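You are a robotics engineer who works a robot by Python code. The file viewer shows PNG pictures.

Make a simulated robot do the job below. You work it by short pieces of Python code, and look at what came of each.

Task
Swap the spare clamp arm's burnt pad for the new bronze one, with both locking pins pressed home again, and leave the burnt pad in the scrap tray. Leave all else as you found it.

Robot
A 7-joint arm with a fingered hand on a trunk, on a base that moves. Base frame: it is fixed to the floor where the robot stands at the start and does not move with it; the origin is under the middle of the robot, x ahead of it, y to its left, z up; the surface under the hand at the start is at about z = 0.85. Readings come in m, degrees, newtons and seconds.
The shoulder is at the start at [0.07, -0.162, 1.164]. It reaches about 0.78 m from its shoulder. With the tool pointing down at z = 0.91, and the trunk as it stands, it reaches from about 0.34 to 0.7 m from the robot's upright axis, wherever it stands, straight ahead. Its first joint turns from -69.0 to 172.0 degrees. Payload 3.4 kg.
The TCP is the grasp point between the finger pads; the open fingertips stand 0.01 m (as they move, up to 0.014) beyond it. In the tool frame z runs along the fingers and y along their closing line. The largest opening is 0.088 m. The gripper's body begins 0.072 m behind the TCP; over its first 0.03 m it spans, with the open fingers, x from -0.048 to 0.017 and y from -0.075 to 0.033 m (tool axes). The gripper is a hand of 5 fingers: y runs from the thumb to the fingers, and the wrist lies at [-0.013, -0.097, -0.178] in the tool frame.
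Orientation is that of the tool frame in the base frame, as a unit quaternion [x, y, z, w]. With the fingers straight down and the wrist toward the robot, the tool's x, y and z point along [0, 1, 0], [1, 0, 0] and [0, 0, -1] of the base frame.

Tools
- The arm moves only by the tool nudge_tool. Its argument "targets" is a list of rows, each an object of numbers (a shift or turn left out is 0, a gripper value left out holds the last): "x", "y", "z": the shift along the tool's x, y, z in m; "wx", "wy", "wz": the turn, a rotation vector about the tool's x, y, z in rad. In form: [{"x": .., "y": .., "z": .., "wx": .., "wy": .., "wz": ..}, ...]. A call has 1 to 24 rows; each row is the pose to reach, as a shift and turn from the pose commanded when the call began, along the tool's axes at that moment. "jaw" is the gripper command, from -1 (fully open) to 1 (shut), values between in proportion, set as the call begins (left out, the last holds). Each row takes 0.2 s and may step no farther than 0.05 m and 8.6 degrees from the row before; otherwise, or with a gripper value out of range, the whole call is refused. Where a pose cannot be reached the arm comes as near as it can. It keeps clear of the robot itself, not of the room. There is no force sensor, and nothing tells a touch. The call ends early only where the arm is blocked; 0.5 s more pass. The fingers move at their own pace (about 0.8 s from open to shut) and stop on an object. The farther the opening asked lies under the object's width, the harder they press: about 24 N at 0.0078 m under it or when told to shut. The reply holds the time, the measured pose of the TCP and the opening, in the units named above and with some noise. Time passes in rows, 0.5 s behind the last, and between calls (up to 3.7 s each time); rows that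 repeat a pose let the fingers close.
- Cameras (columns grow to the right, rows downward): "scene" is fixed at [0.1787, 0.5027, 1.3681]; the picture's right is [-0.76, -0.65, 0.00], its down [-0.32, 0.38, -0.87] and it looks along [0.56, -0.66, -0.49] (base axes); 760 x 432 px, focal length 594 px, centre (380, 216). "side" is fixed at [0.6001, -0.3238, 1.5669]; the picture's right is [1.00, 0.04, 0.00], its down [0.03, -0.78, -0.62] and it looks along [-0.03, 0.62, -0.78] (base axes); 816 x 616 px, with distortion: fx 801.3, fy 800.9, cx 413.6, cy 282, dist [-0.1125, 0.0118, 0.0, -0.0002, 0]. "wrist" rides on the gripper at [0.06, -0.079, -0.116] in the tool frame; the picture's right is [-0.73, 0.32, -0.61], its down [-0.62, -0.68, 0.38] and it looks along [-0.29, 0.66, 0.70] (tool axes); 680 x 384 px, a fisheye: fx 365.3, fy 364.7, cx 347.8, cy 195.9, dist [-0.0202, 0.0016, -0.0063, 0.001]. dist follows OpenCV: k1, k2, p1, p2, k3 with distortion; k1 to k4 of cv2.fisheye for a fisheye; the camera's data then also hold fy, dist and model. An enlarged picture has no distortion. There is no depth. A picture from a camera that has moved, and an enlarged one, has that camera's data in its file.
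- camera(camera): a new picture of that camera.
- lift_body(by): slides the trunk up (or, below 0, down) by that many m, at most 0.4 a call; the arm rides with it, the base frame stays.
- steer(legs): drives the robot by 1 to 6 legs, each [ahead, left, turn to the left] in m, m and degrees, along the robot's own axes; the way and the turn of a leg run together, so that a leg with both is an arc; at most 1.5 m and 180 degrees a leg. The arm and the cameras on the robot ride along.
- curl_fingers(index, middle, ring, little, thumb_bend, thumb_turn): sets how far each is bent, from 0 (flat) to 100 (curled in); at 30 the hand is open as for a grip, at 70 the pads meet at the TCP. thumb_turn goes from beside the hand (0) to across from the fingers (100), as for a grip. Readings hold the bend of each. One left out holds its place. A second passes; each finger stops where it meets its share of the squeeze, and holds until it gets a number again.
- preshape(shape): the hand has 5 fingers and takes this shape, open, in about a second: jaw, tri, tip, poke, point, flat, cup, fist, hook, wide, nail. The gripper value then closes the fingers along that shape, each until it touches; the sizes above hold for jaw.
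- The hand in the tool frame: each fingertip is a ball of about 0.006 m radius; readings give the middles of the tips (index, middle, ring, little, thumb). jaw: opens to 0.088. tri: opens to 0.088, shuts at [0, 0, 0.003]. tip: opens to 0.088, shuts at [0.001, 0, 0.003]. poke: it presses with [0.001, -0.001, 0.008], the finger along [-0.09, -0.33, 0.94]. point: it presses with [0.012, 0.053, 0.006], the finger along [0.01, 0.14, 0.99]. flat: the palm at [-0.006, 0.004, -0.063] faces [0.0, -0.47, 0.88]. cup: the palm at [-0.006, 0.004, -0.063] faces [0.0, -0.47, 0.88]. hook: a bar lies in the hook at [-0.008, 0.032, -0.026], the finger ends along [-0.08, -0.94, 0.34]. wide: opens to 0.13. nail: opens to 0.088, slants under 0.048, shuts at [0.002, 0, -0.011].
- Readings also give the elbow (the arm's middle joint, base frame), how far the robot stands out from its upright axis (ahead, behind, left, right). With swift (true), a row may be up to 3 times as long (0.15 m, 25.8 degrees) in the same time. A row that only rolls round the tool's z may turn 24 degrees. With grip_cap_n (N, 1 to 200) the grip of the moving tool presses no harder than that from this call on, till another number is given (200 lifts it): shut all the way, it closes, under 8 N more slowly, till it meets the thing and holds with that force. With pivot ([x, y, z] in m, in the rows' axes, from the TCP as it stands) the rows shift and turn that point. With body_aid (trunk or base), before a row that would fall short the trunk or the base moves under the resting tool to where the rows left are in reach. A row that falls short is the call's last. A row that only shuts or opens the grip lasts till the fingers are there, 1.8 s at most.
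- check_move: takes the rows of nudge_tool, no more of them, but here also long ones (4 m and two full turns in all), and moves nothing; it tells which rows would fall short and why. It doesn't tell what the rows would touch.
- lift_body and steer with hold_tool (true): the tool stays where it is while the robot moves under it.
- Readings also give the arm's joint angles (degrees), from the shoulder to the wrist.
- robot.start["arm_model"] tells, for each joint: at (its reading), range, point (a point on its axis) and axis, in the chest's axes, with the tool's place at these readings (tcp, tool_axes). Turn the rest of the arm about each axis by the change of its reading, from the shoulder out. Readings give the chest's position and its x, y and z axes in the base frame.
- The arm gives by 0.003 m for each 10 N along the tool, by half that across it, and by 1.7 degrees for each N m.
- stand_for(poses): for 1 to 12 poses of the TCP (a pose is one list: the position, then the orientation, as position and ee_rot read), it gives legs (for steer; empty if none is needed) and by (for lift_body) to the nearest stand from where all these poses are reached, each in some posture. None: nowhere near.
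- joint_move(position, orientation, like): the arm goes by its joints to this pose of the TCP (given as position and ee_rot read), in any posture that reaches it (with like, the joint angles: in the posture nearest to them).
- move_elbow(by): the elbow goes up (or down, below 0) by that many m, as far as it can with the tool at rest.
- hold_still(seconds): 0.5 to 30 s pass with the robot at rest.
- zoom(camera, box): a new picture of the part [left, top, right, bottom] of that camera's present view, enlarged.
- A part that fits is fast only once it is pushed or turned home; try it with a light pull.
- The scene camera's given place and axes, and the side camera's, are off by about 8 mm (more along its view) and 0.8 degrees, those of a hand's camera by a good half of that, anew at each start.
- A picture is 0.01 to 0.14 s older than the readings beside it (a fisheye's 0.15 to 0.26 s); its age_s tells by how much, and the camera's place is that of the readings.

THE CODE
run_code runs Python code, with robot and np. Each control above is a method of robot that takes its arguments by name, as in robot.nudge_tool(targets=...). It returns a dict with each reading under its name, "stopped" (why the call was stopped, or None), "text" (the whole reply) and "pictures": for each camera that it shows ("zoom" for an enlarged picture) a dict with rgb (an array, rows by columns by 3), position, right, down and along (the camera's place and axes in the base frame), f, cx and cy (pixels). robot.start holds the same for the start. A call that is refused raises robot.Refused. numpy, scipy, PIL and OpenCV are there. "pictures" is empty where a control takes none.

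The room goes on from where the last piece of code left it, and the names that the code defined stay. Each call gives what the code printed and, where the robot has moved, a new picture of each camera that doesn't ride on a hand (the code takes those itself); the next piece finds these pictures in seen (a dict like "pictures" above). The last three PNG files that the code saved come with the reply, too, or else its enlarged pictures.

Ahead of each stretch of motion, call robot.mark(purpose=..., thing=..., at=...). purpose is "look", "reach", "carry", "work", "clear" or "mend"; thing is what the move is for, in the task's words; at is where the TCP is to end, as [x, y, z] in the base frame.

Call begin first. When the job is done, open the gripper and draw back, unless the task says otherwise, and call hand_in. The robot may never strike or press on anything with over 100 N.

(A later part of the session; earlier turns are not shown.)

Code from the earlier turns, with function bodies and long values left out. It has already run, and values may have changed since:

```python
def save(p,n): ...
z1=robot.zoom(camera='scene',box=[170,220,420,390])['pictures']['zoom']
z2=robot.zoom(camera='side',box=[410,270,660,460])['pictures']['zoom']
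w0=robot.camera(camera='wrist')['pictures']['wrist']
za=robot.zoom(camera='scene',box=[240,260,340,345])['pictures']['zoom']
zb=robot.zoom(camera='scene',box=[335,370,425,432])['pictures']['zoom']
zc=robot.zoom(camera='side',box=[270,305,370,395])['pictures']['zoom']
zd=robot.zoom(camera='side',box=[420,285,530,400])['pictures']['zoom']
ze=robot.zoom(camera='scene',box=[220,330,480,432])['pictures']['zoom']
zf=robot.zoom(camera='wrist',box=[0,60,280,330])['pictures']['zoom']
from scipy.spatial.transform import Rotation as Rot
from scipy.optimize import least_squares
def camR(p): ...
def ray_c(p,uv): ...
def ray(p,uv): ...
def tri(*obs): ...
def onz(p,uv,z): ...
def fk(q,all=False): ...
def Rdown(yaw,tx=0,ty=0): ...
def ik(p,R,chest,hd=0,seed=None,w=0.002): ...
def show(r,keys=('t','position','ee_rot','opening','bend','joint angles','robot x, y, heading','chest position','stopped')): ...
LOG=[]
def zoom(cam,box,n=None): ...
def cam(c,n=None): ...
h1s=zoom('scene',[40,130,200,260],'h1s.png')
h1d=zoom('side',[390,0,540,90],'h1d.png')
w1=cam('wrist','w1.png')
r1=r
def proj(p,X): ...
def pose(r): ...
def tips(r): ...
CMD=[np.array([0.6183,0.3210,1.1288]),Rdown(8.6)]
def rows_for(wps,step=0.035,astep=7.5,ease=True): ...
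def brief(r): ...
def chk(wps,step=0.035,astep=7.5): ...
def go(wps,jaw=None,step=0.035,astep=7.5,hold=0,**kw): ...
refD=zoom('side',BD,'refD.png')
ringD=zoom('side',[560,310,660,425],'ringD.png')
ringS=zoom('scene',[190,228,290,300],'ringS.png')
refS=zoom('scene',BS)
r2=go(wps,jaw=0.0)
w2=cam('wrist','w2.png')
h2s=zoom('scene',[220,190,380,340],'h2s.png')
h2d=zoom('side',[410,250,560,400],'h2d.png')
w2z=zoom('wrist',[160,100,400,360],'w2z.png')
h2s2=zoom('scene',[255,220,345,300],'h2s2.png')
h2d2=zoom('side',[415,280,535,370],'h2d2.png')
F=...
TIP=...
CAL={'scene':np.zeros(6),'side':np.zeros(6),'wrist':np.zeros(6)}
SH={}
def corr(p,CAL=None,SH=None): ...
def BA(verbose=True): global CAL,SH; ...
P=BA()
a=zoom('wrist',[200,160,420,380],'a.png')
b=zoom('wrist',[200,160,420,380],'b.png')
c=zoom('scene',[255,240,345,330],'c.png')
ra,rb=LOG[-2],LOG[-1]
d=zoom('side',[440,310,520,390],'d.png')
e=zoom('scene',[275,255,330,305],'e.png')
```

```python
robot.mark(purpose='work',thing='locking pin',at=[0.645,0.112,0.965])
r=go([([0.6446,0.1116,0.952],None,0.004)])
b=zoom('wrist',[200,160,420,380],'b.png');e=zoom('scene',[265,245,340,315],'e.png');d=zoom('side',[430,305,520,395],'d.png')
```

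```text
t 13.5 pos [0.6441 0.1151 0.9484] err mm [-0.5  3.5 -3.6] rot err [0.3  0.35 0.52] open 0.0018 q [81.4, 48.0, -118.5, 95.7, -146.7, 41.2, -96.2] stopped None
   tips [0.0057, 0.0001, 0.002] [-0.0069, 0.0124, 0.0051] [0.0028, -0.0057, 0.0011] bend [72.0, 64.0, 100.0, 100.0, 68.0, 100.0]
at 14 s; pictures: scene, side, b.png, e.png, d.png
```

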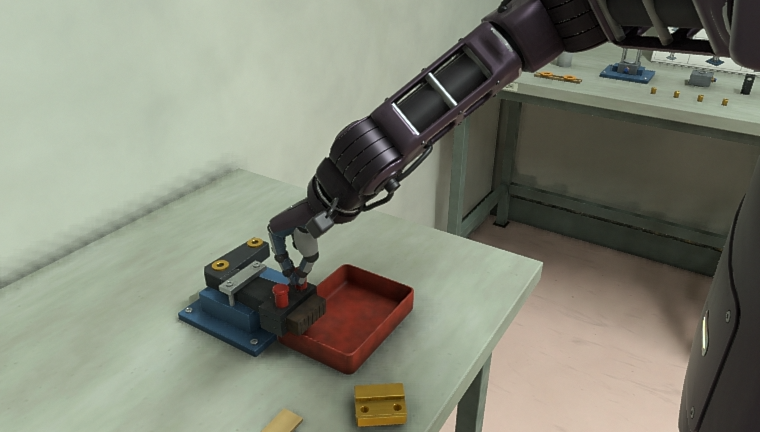

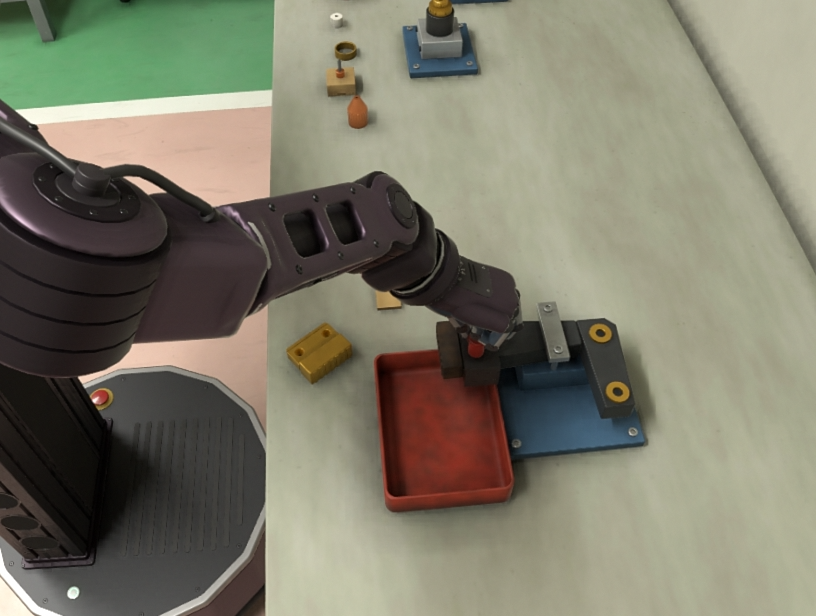

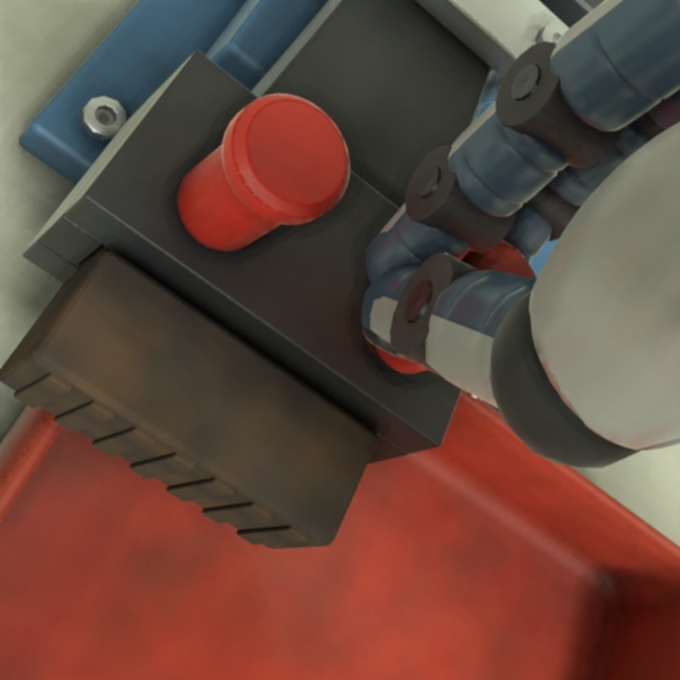

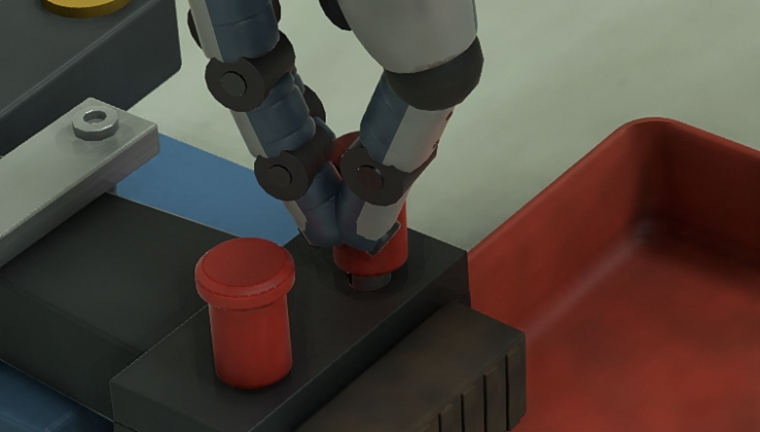

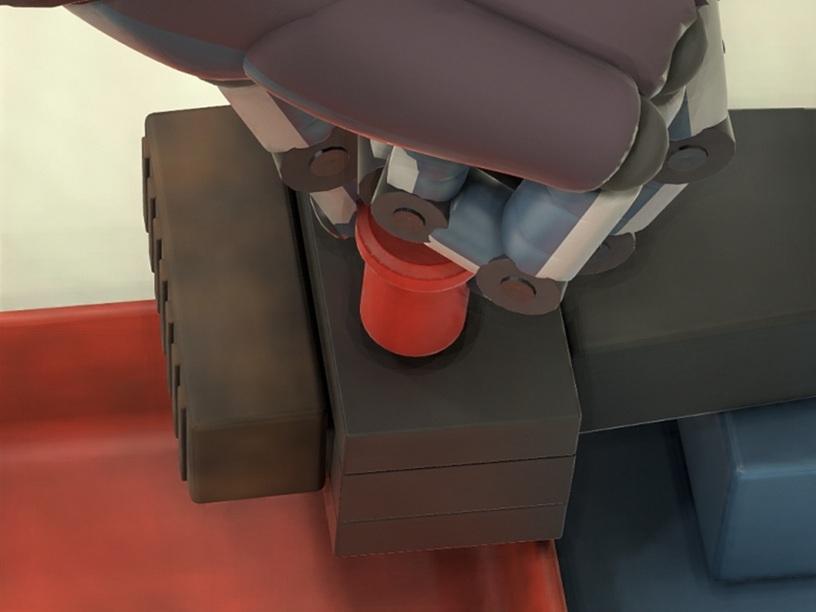

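```python
robot.mark(purpose='mend',thing='locking pin',at=[0.645,0.110,0.944])
r=go([([0.6450,0.1092,0.944],None,0.004)],jaw=0.25,hold=1)
b=zoom('wrist',[200,160,420,380],'b.png');e=zoom('scene',[265,245,340,315],'e.png');d=zoom('side',[430,305,520,395],'d.png')
b['cam']='wrist';e['cam']='scene';d['cam']='side'
for im in (b,e,d):print(proj(corr(im),[P['pinR'],P['pinR']+[0,0,.005],P['pinL']]).round(),proj(corr(im),tips(r))[[0,1,4]].round())
```

```text
t 14.8 pos [0.643  0.1103 0.9473] err mm [-2.   1.1  3.3] rot err [0.07 0.09 0.2 ] open 0.0353 q [80.8, 47.9, -118.4, 94.8, -147.0, 40.8, -96.3] stopped None
   tips [0.0072, 0.0231, 0.003] [-0.0069, 0.0223, 0.0031] [0.0005, -0.0228, 0.0017] bend [54.0, 55.0, 96.0, 98.0, 53.0, 100.0]
[[466. 273.]
 [486. 264.]
 [274. 127.]] [[460. 154.]
 [520. 208.]
 [393. 426.]]
[[363. 173.]
 [361. 153.]
 [245. 267.]] [[261. 174.]
 [309. 142.]
 [462. 224.]]
[[420. 221.]
 [423. 200.]
 [382.  17.]] [[557. 184.]
 [568. 268.]
 [241. 244.]]
at 15 s; pictures: scene, side, b.png, e.png, d.png
```

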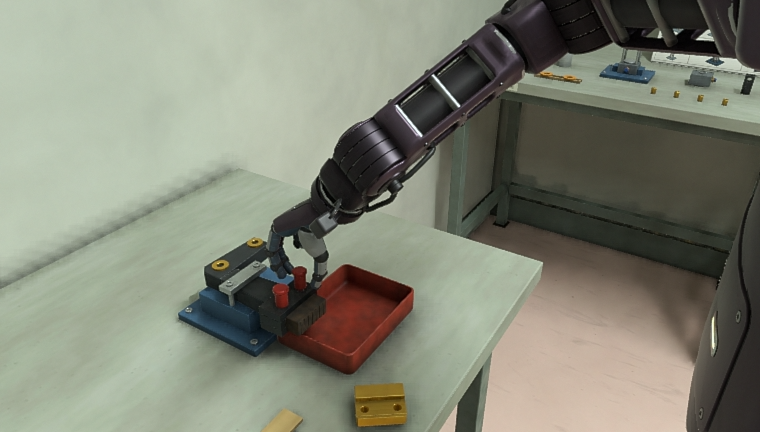

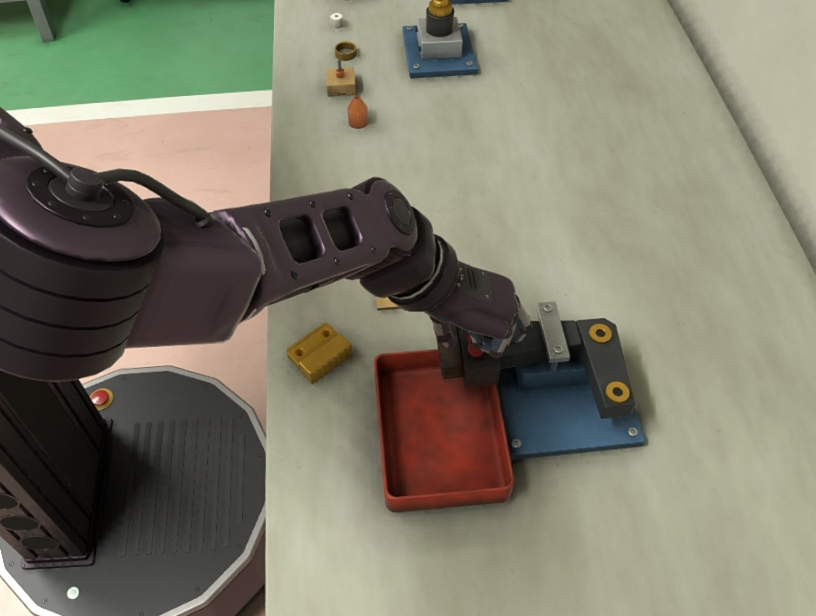

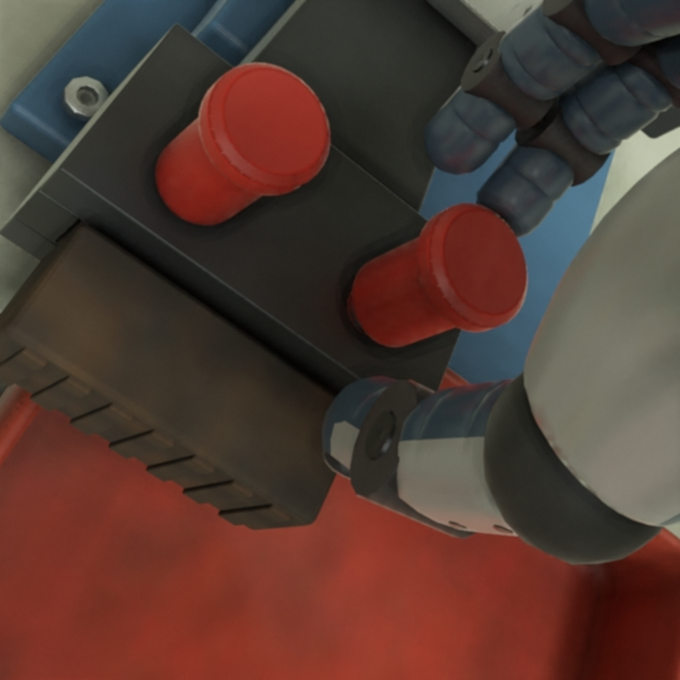

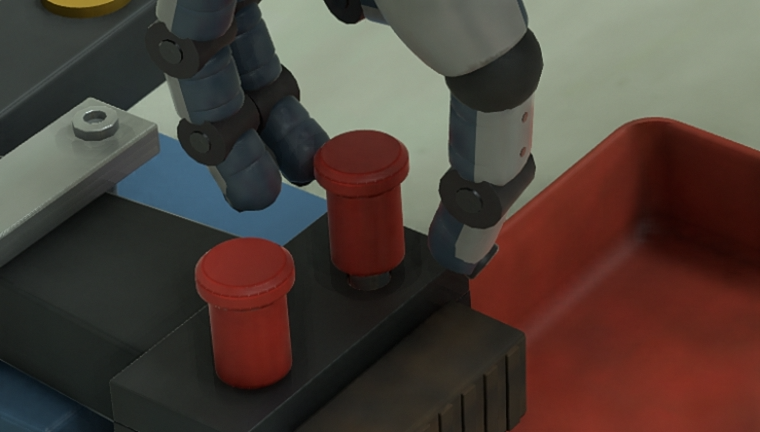

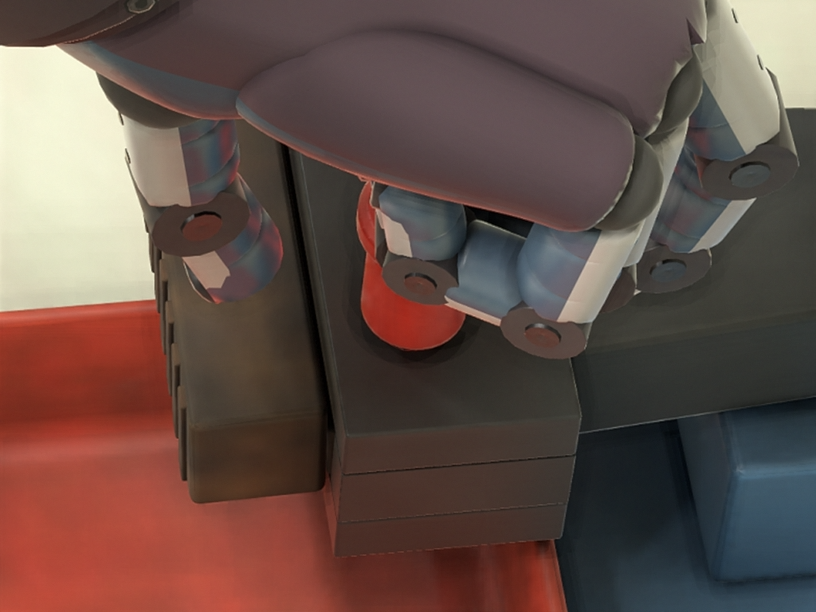

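```python
r=go([([0.6455,0.1094,0.9430],None,0.004)],jaw=0.80,hold=3,grip_cap_n=14)
def look(wb=[200,160,420,380],sb=[265,235,345,315],db=[430,295,530,395]):
    global b,e,d
    b=zoom('wrist',wb,'b.png');e=zoom('scene',sb,'e.png');d=zoom('side',db,'d.png')
    b['cam']='wrist';e['cam']='scene';d['cam']='side'
look()
```

```text
t 16.8 pos [0.6435 0.1103 0.9437] err mm [-2.   0.9  0.7] rot err [0.16 0.01 0.36] open 0.0102 q [80.6, 48.0, -118.3, 94.6, -147.3, 40.5, -96.2] stopped None
   tips [0.0074, 0.0094, 0.0033] [-0.0086, 0.0104, 0.0035] [0.0002, -0.0112, 0.0018] bend [66.0, 65.0, 99.0, 100.0, 65.0, 100.0]
at 17 s; pictures: scene, side, b.png, e.png, d.png
```

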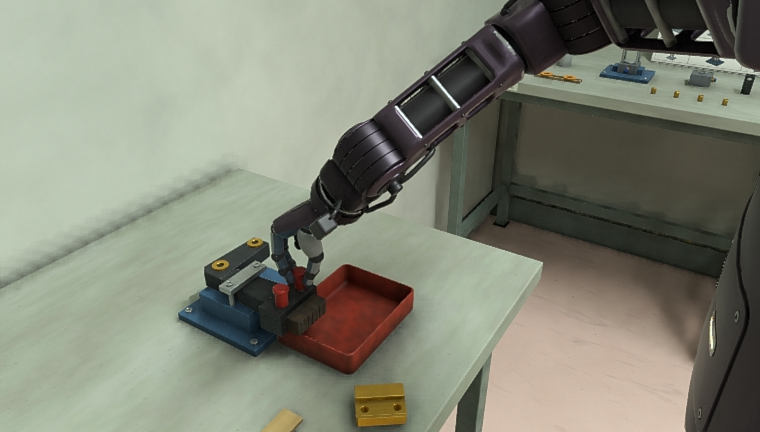

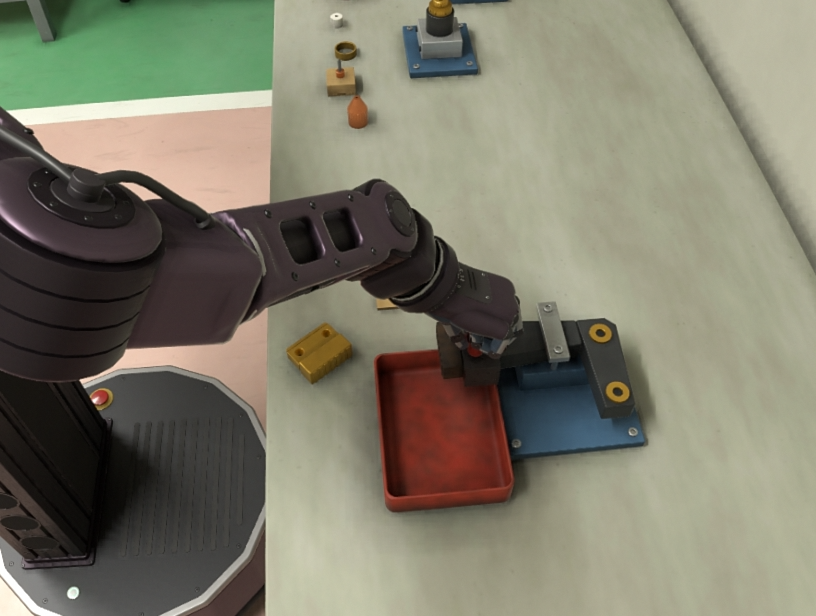

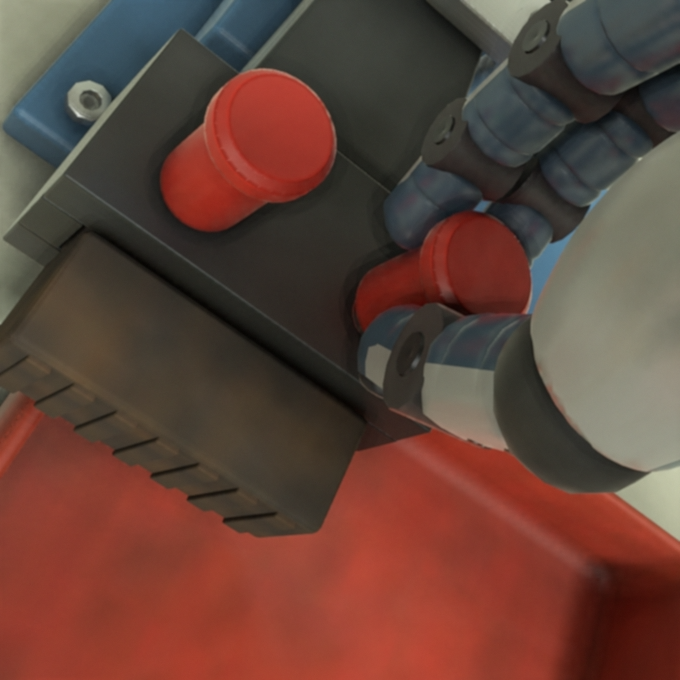

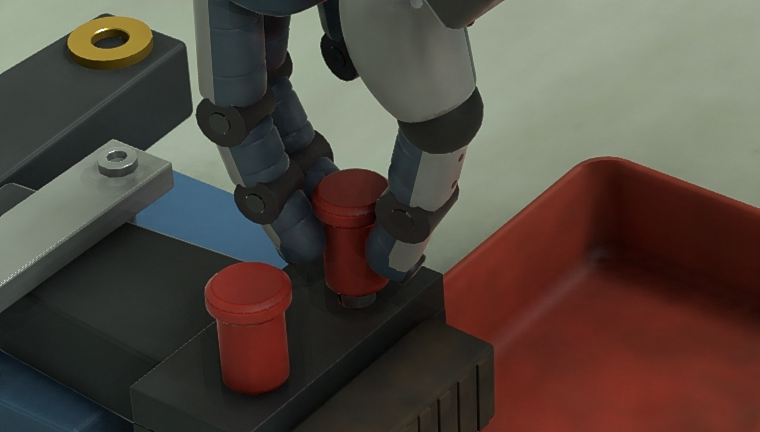

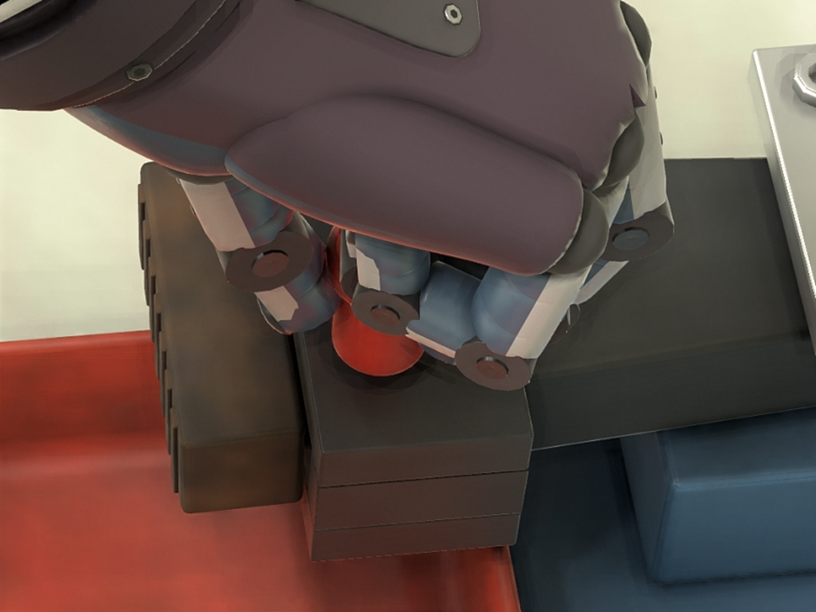

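```python
robot.mark(purpose='work',thing='locking pin',at=[0.6455,0.1094,0.965])
r=go([([0.6457,0.1094,0.957],None,0.004)])
look()
```

```text
t 18.1 pos [0.6441 0.1093 0.9582] err mm [-1.6 -0.1  1.2] rot err [0.06 0.25 0.2 ] open 0.0088 q [82.8, 49.0, -118.4, 96.7, -145.2, 41.8, -97.7] stopped None
   tips [0.0078, 0.0112, 0.0037] [-0.0063, 0.0105, 0.0039] [0.0005, -0.0127, 0.0034] bend [65.0, 65.0, 100.0, 100.0, 65.0, 100.0]
at 18 s; pictures: scene, side, b.png, e.png, d.png
```

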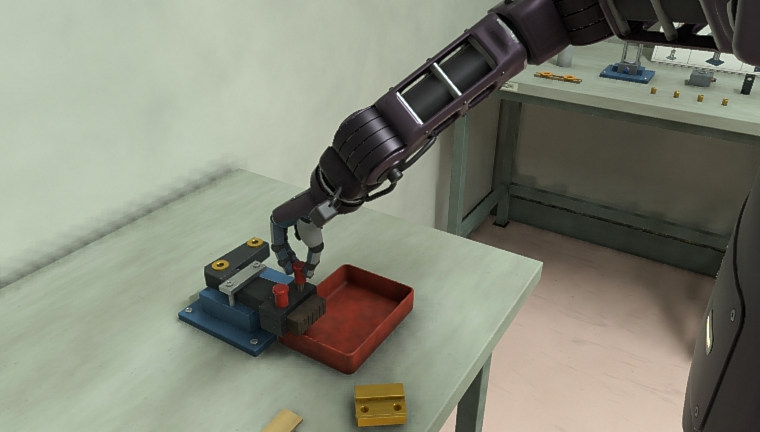

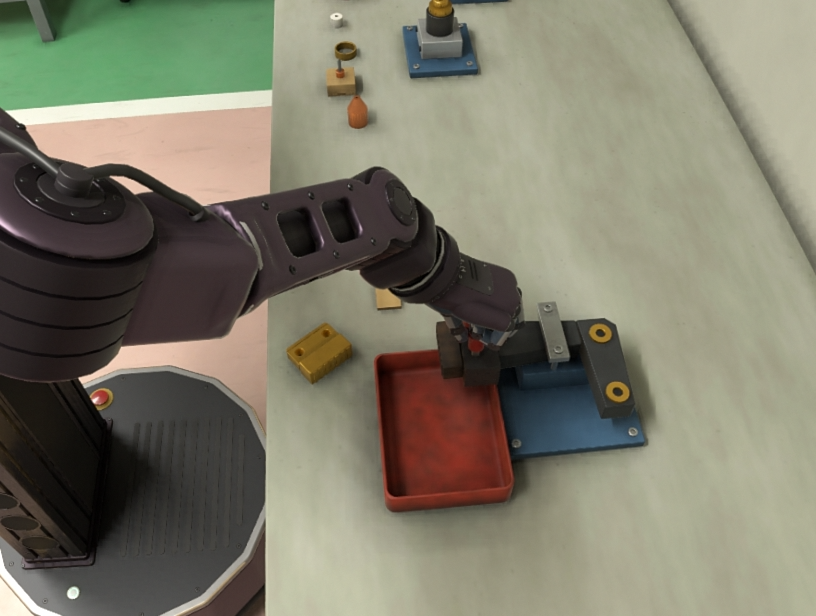

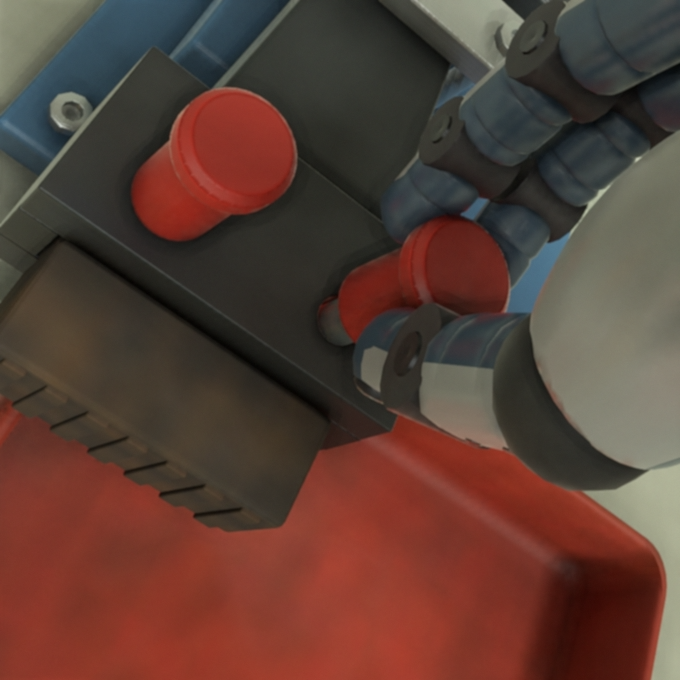

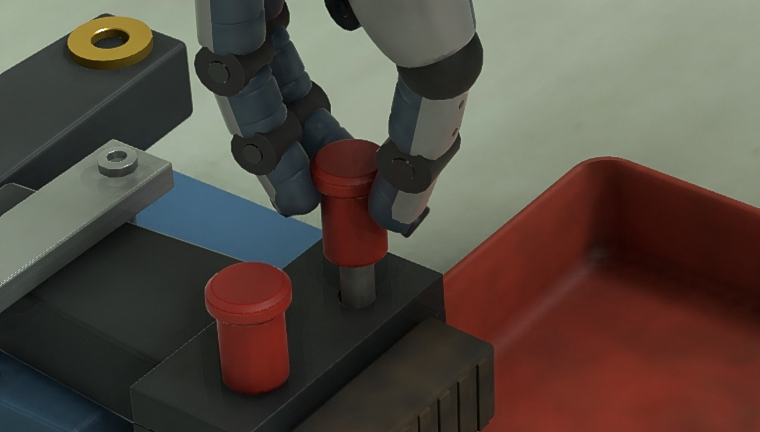

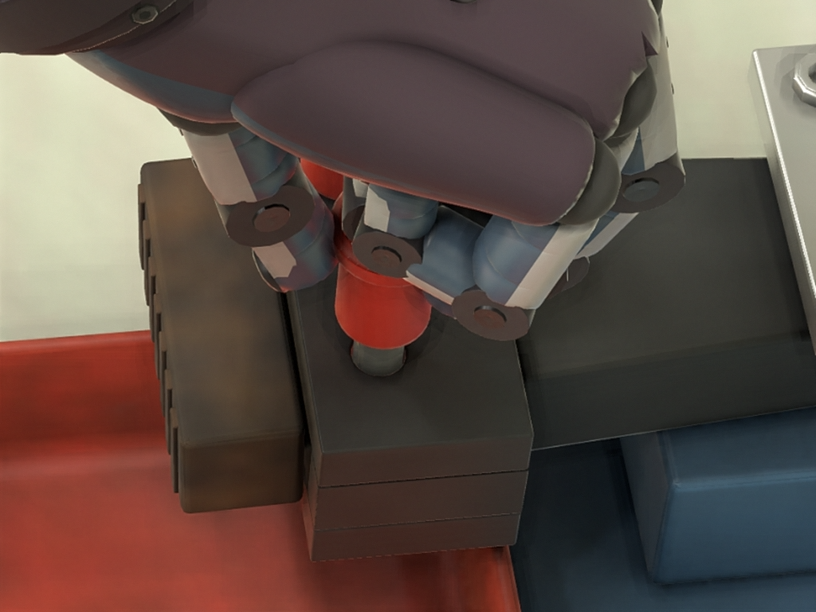

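```python
def zat(p,uv,xy):
    o,dv=ray(corr(p),uv);t=((np.array(xy[:2])-o[:2])@dv[:2])/(dv[:2]@dv[:2]);X=o+t*dv;return X[2],np.linalg.norm(X[:2]-xy[:2])
print('FR edge',[np.round(zat(refD,uv,P['headFR']),4) for uv in ((384,474),(381,507),(377,551),(372,580))])
print('FL edge',[np.round(zat(za,uv,P['headFL']),4) for uv in ((331,285),(333,318),(336,361),(338,391))])
print('pin top',zat(e,(349,158),P['pinR']),tri((corr(e),(349,158)),(corr(b),(465,266))))
# burnt pad corners
for nm,o in {'padTL_back':[(za,(361,291)),(refD,(321,181))],'padTL_front':[(za,(420,323)),(refD,(207,191))],'padTR_front':[(za,(563,200)),(refD,(247,467))],'padTR_back':[(za,(505,172)),(refD,(362,457))]}.items():
    print(nm,*tri(*[(corr(p),uv) for p,uv in o]))
X=tri((corr(za),(563,200)),(corr(refD),(247,467)))[0];print(zat(refD,(247,533),X),zat(za,(563,262),X))
X=tri((corr(za),(420,323)),(corr(refD),(207,191)))[0];print(zat(za,(426,386),X))
# new pad
for nm,o in {'b_back_1':[(zb,(213,196)),(zc,(547,193))],'b_back_2':[(zb,(550,176)),(zc,(272,388))],'b_front_1':[(zb,(204,110)),(zc,(623,262))],'b_front_2':[(zb,(540,91)),(zc,(347,463))],'t1':[(zb,(215,322)),(zc,(464,125))],'t2':[(zb,(568,302)),(zc,(185,319))],'e1':[(zb,(229,340)),(zc,(442,118))],'e2':[(zb,(560,321)),(zc,(181,300))]}.items():
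    print(nm,*tri(*[(corr(p),uv) for p,uv in o]))
X=tri((corr(zb),(540,91)),(corr(zc),(347,463)))[0];print(zat(zc,(358,540),X))
X=tri((corr(zb),(560,321)),(corr(zc),(181,300)))[0];print(zat(zb,(556,372),X))
```

```text
FR edge [array([0.9224, 0.    ]), array([0.9126, 0.    ]), array([0.8993, 0.0001]), array([0.8902, 0.0002])]
FL edge [array([0.9226, 0.0004]), array([0.9128, 0.0001]), array([0.8998, 0.0002]), array([0.8906, 0.0005])]
pin top (np.float64(0.9614103345669108), np.float64(0.0003265324916515483)) (array([0.6492, 0.1076, 0.9582]), array([0.0005, 0.0005]))
padTL_back [0.6256 0.1536 0.9157] [0.0002 0.0002]
padTL_front [0.6068 0.1516 0.9148] [0.0003 0.0003]
padTR_front [0.6149 0.0968 0.9146] [0.0002 0.0002]
padTR_back [0.6333 0.0991 0.9154] [0. 0.]
(np.float64(0.8944751233254002), np.float64(0.0005532226213853631)) (np.float64(0.8953529885283541), np.float64(0.0009283158229302916))
(np.float64(0.8958186432577846), np.float64(5.042489401048831e-05))
b_back_1 [0.5048 0.1623 0.8714] [0.0002 0.0002]
b_back_2 [0.4667 0.1238 0.8714] [0.0001 0.0001]
b_front_1 [0.5182 0.1498 0.8716] [0. 0.]
b_front_2 [0.4797 0.1107 0.8715] [0.0004 0.0004]
t1 [0.4898 0.178  0.8671] [0.0001 0.0001]
t2 [0.4507 0.1388 0.8669] [0.0001 0.0001]
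e1 [0.4859 0.1792 0.867 ] [0.0001 0.0001]
e2 [0.4495 0.1425 0.8667] [0.0001 0.0001]
(np.float64(0.849749840175584), np.float64(1.2899915701271663e-05))
(np.float64(0.8552411561482621), np.float64(0.00039935111855956575))
at 18 s; pictures: none, as the robot has not moved
```

```python
r=go([([0.6457,0.1094,0.968],None,0.004)])
look()
```

```text
t 19.3 pos [0.6441 0.1094 0.971 ] err mm [-1.6  0.   3. ] rot err [0.16 0.01 0.2 ] open 0.0088 q [85.3, 49.4, -119.7, 98.0, -143.7, 42.2, -98.0] stopped None
   tips [0.0066, 0.0078, 0.0021] [-0.0065, 0.0092, 0.0027] [0.0005, -0.0102, 0.002] bend [69.0, 68.0, 98.0, 99.0, 66.0, 100.0]
at 19 s; pictures: scene, side, b.png, e.png, d.png
```

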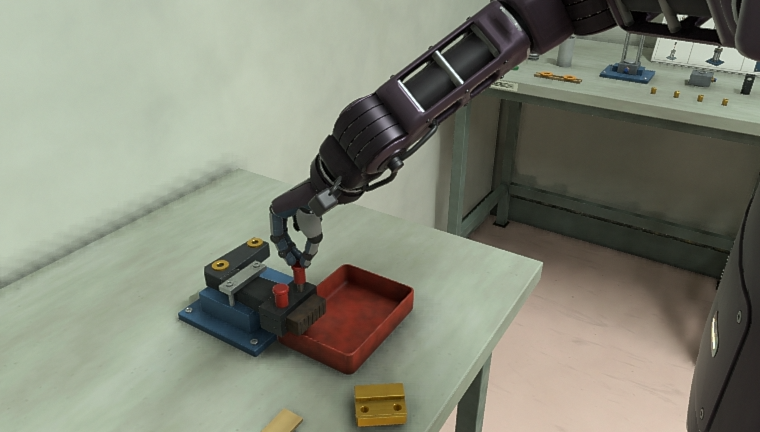

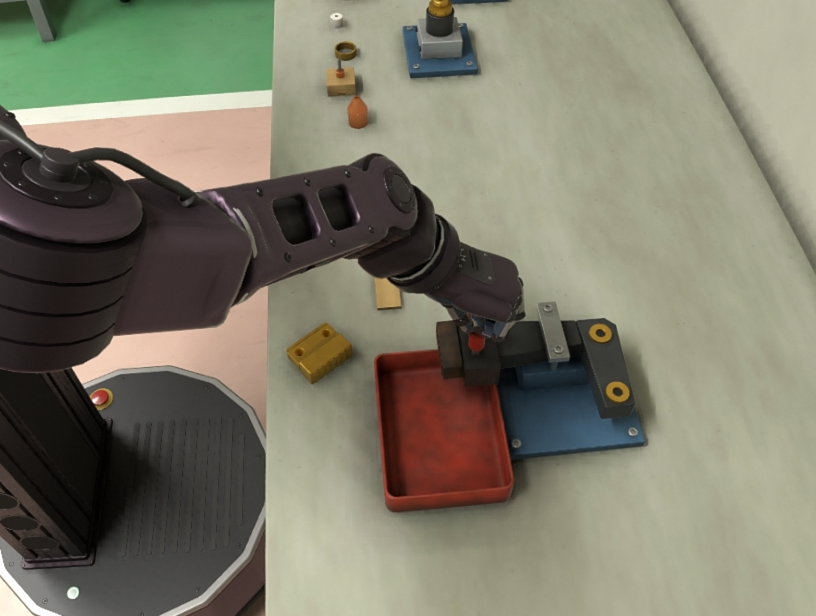

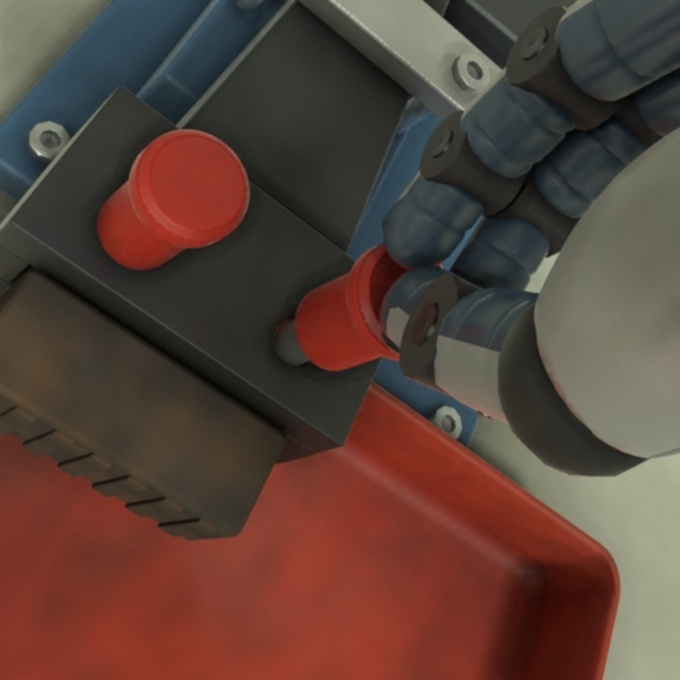

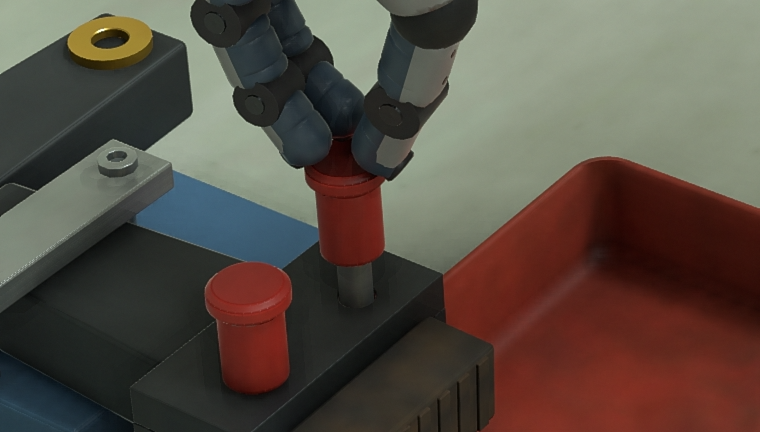

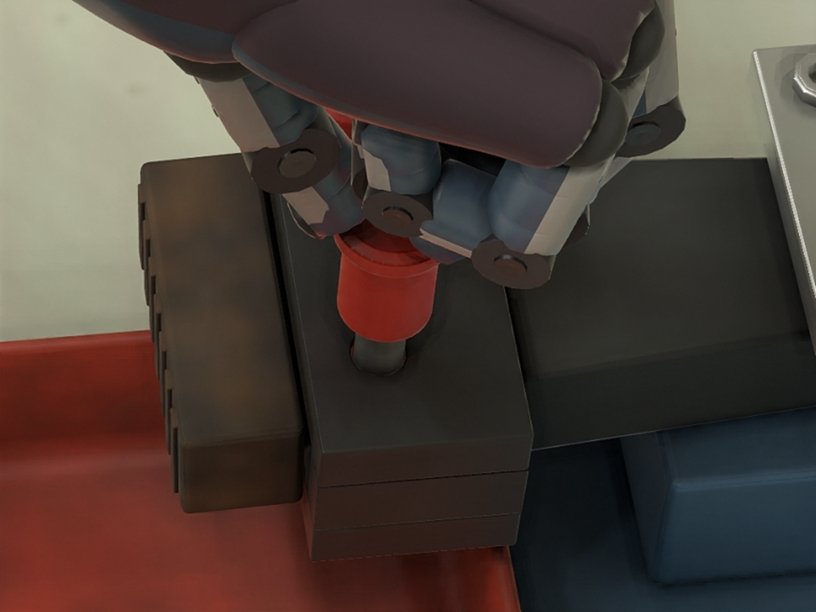

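```python
robot.mark(purpose='mend',thing='locking pin',at=[0.646,0.110,0.953])
r=go([([0.6462,0.1098,0.968],None),([0.6462,0.1098,0.9515],None,0.008)],jaw=0.3)
r=go([(CMD[0],)],jaw=0.89,grip_cap_n=22,hold=1)
look()
```

```text
t 21.0 pos [0.6441 0.1093 0.9528] err mm [-2.1 -0.5  1.3] rot err [0.07 0.09 0.2 ] open 0.0311 q [82.4, 48.4, -119.2, 95.7, -145.9, 41.0, -96.6] stopped None
   tips [0.0074, 0.0207, 0.0031] [-0.007, 0.0212, 0.004] [0.0, -0.0222, 0.0023] bend [56.0, 56.0, 95.0, 96.0, 55.0, 100.0]
t 22.6 pos [0.6446 0.1093 0.9525] err mm [-1.6 -0.5  1. ] rot err [0.16 0.01 0.2 ] open 0.0079 q [82.4, 48.3, -119.1, 95.7, -146.1, 41.0, -96.5] stopped None
   tips [0.0076, 0.0087, 0.0033] [-0.0093, 0.0079, 0.0032] [0.0004, -0.0102, 0.0015] bend [67.0, 68.0, 99.0, 100.0, 65.0, 100.0]
at 23 s; pictures: scene, side, b.png, e.png, d.png
```

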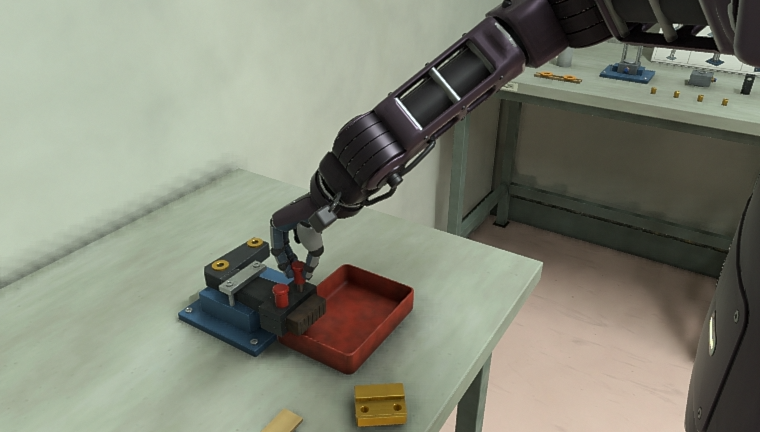

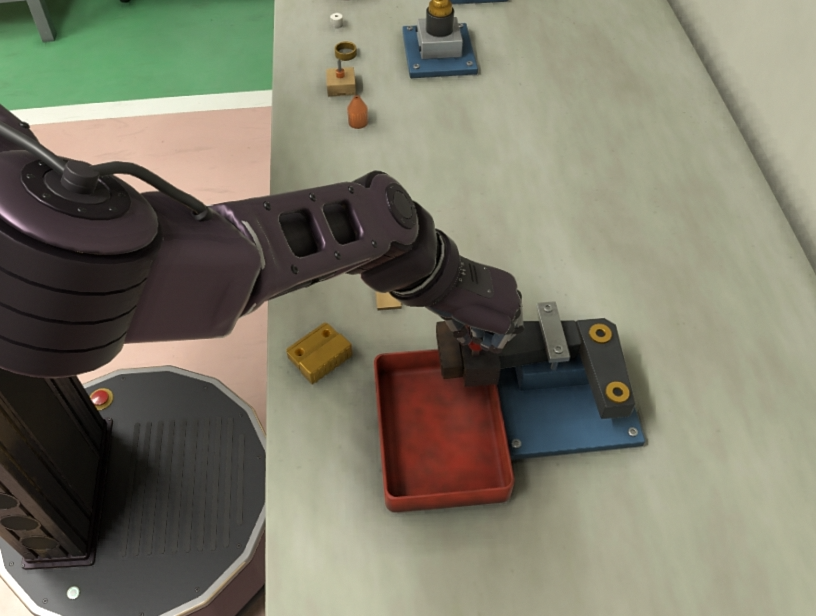

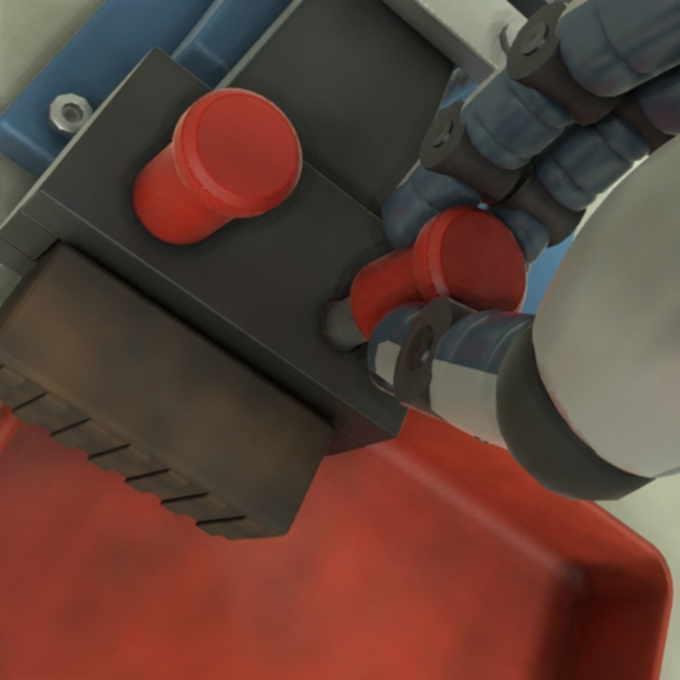

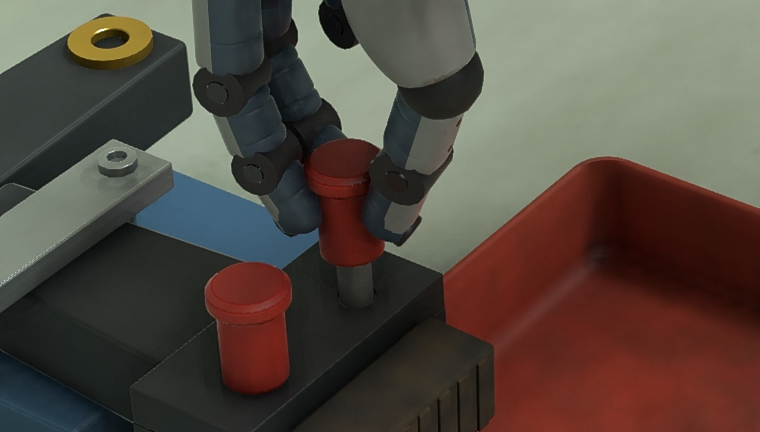

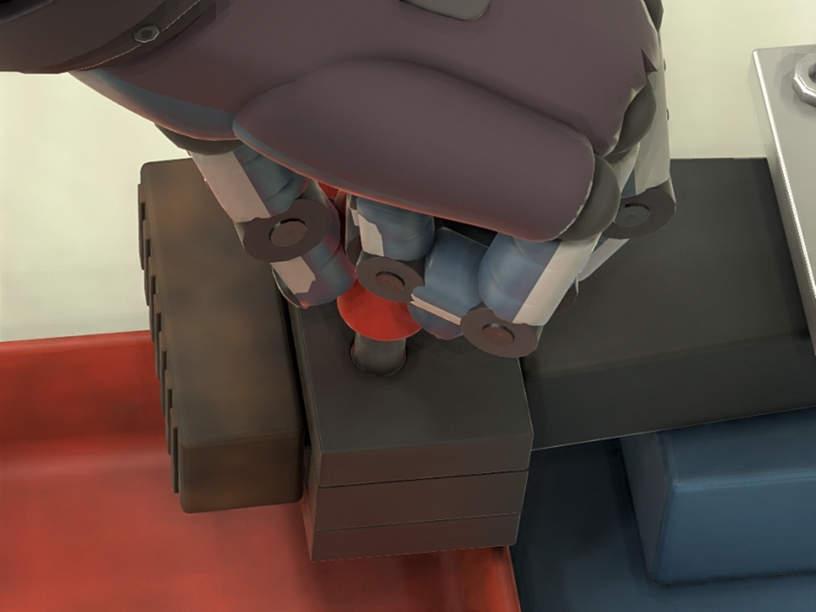

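```python
print(proj(corr(e),[[*P['pinR'][:2],z] for z in (0.9225,0.936,0.9615)]).round(1))
print(proj(corr(d),[[*P['pinR'][:2],z] for z in (0.9225,0.936,0.9615)]).round(1))
print(proj(corr(b),[[*P['pinR'][:2],z] for z in (0.9225,0.936,0.9615)]+[P['pinL']]).round(1))
e2=zoom('scene',[280,255,320,297],'e2.png');e2['cam']='scene';print(proj(corr(e2),[[*P['pinR'][:2],z] for z in (0.9225,0.936,0.9615)]).round(1))
d2=zoom('side',[455,330,500,375],'d2.png');d2['cam']='side';print(proj(corr(d2),[[*P['pinR'][:2],z] for z in (0.9225,0.936,0.9615)]).round(1))
print(onz(corr(b),(479,257),0.9615),onz(corr(b),(244,143),0.948))
```

```text
[[358.2 296.1]
 [354.5 249.1]
 [347.5 157.8]]
[[377.6 352.3]
 [383.2 304.3]
 [394.2 209.9]]
[[337.7 329.6]
 [379.9 311.2]
 [475.  269.6]
 [234.8 152.7]]
[[389.9 358.3]
 [383.  268.7]
 [369.6  94.9]]
[[376.4 308.8]
 [388.8 201.9]
 [413.1  -8.1]]
[0.6473 0.1113 0.9615] [0.6419 0.1465 0.948 ]
at 23 s; pictures: e2.png, d2.png
```

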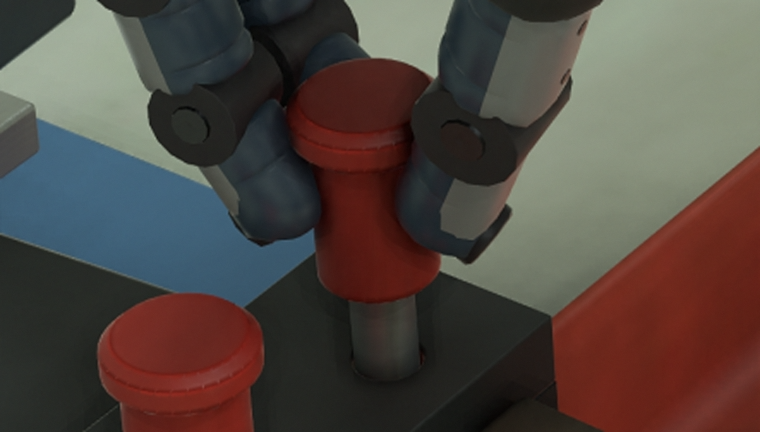

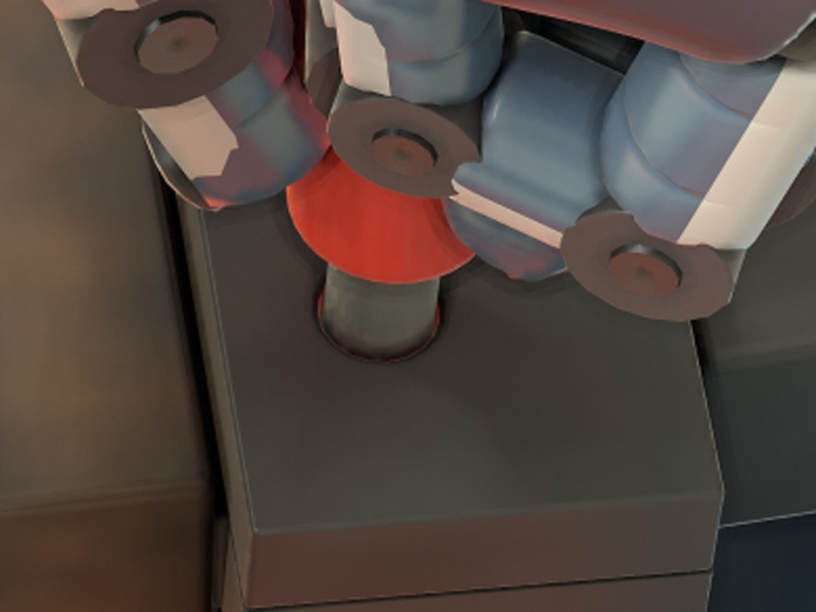

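```python
robot.mark(purpose='work',thing='locking pin',at=[0.646,0.110,0.963])
r=go([([0.6460,0.1098,0.9625],None,0.003)])
look()
print(proj(corr(e),[[*P['pinR'][:2],z] for z in (0.9225,0.9615,0.9715)]).round(1))
```

```text
t 23.8 pos [0.6446 0.1099 0.964 ] err mm [-1.4  0.1  1.5] rot err [0.16 0.01 0.2 ] open 0.0085 q [84.0, 49.1, -119.2, 97.3, -144.7, 42.0, -97.5] stopped None
   tips [0.0076, 0.0087, 0.0033] [-0.0084, 0.0077, 0.0029] [0.0002, -0.0101, 0.0024] bend [67.0, 68.0, 100.0, 100.0, 65.0, 100.0]
[[358.2 296.1]
 [347.5 157.8]
 [344.7 121.1]]
at 24 s; pictures: scene, side, b.png, e.png, d.png
```

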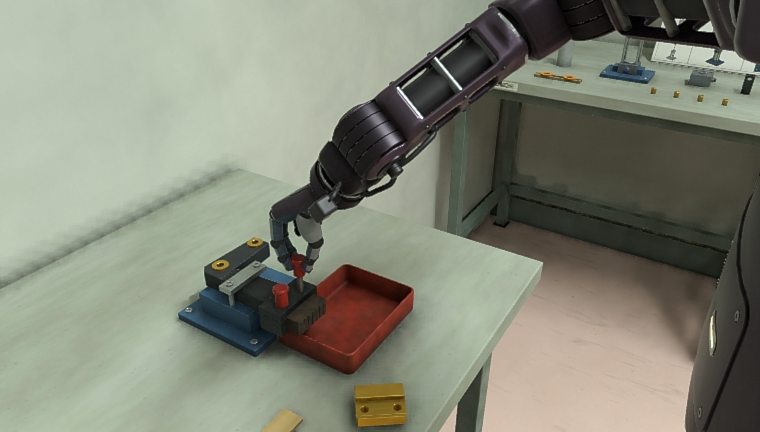

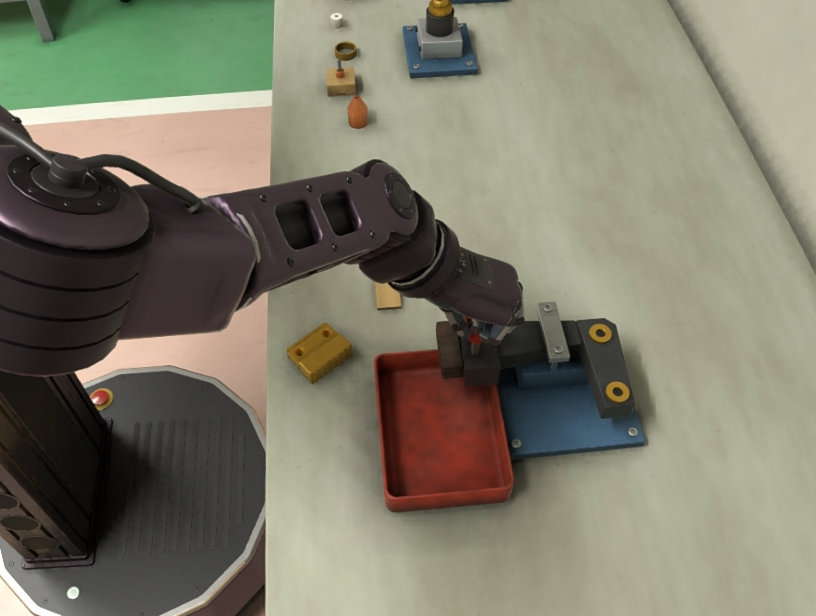

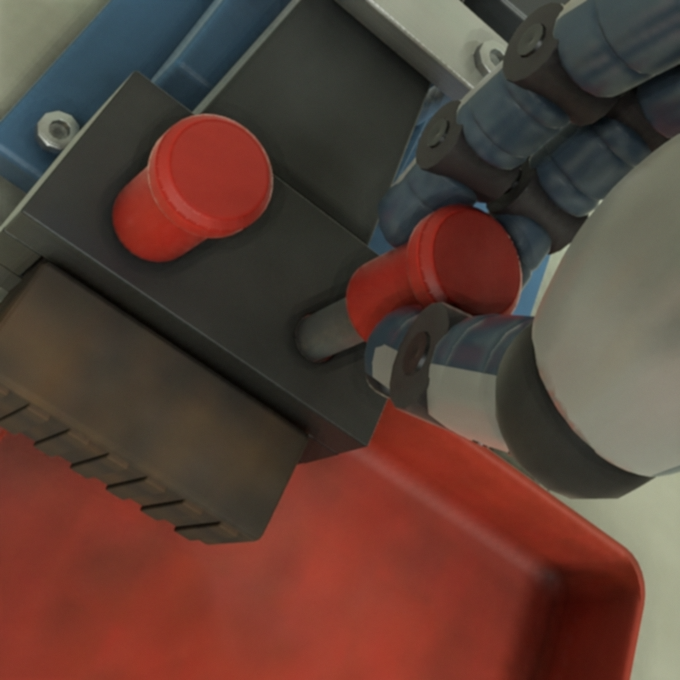

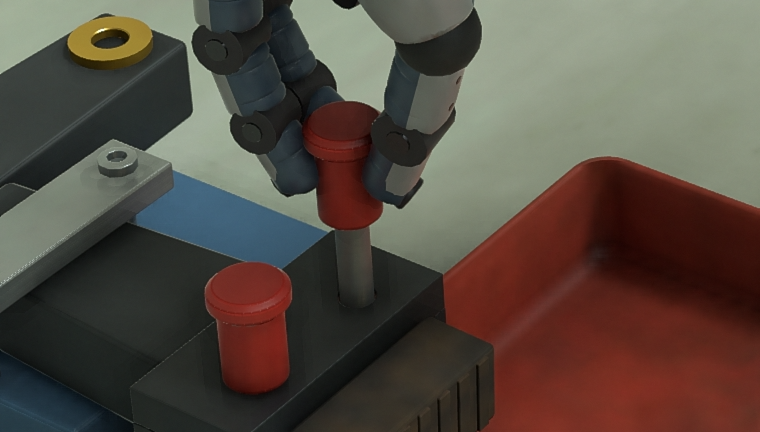

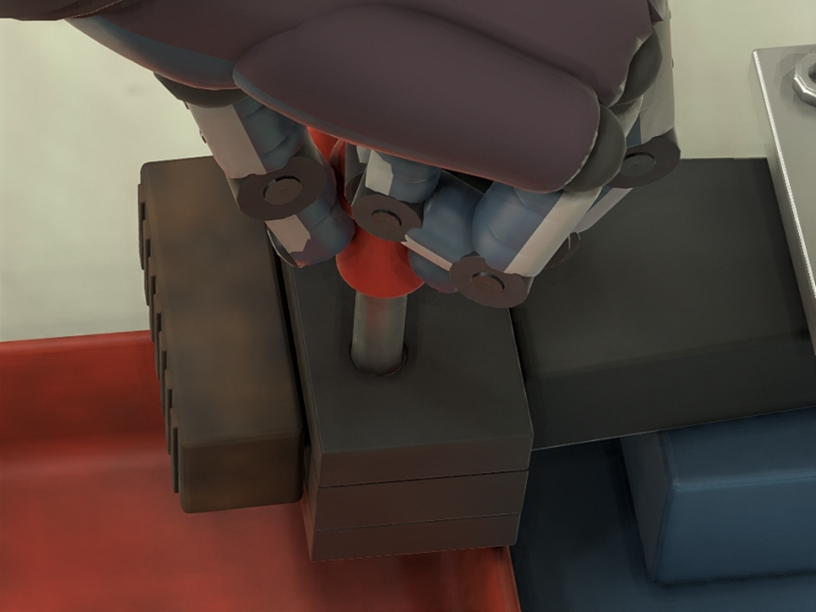

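```python
r=go([([0.6460,0.1098,0.9655],None,0.003)])
e2=zoom('scene',[272,245,328,301],'e2.png');e2['cam']='scene';print(proj(corr(e2),[[*P['pinR'][:2],z] for z in (0.9225,0.9485,0.974)]).round(1))
d2=zoom('side',[455,325,500,370],'d2.png');d2['cam']='side';print(proj(corr(d2),[[*P['pinR'][:2],z] for z in (0.9225,0.9485,0.974)]).round(1))
b=zoom('wrist',[250,210,370,330],'b.png')
```

```text
t 24.4 pos [0.6447 0.1101 0.9664] err mm [-1.3  0.3  0.9] rot err [0.16 0.01 0.2 ] open 0.0086 q [84.5, 49.2, -119.2, 97.5, -144.2, 42.1, -97.9] stopped None
   tips [0.0076, 0.0087, 0.0033] [-0.0084, 0.0077, 0.0029] [-0.0012, -0.0111, 0.0021] bend [67.0, 68.0, 100.0, 100.0, 65.0, 100.0]
[[387.3 345.9]
 [377.3 215.3]
 [367.1  82.7]]
[[376.4 376.5]
 [400.6 168. ]
 [425.6 -47.6]]
at 24 s; pictures: scene, side, e2.png, d2.png, b.png
```

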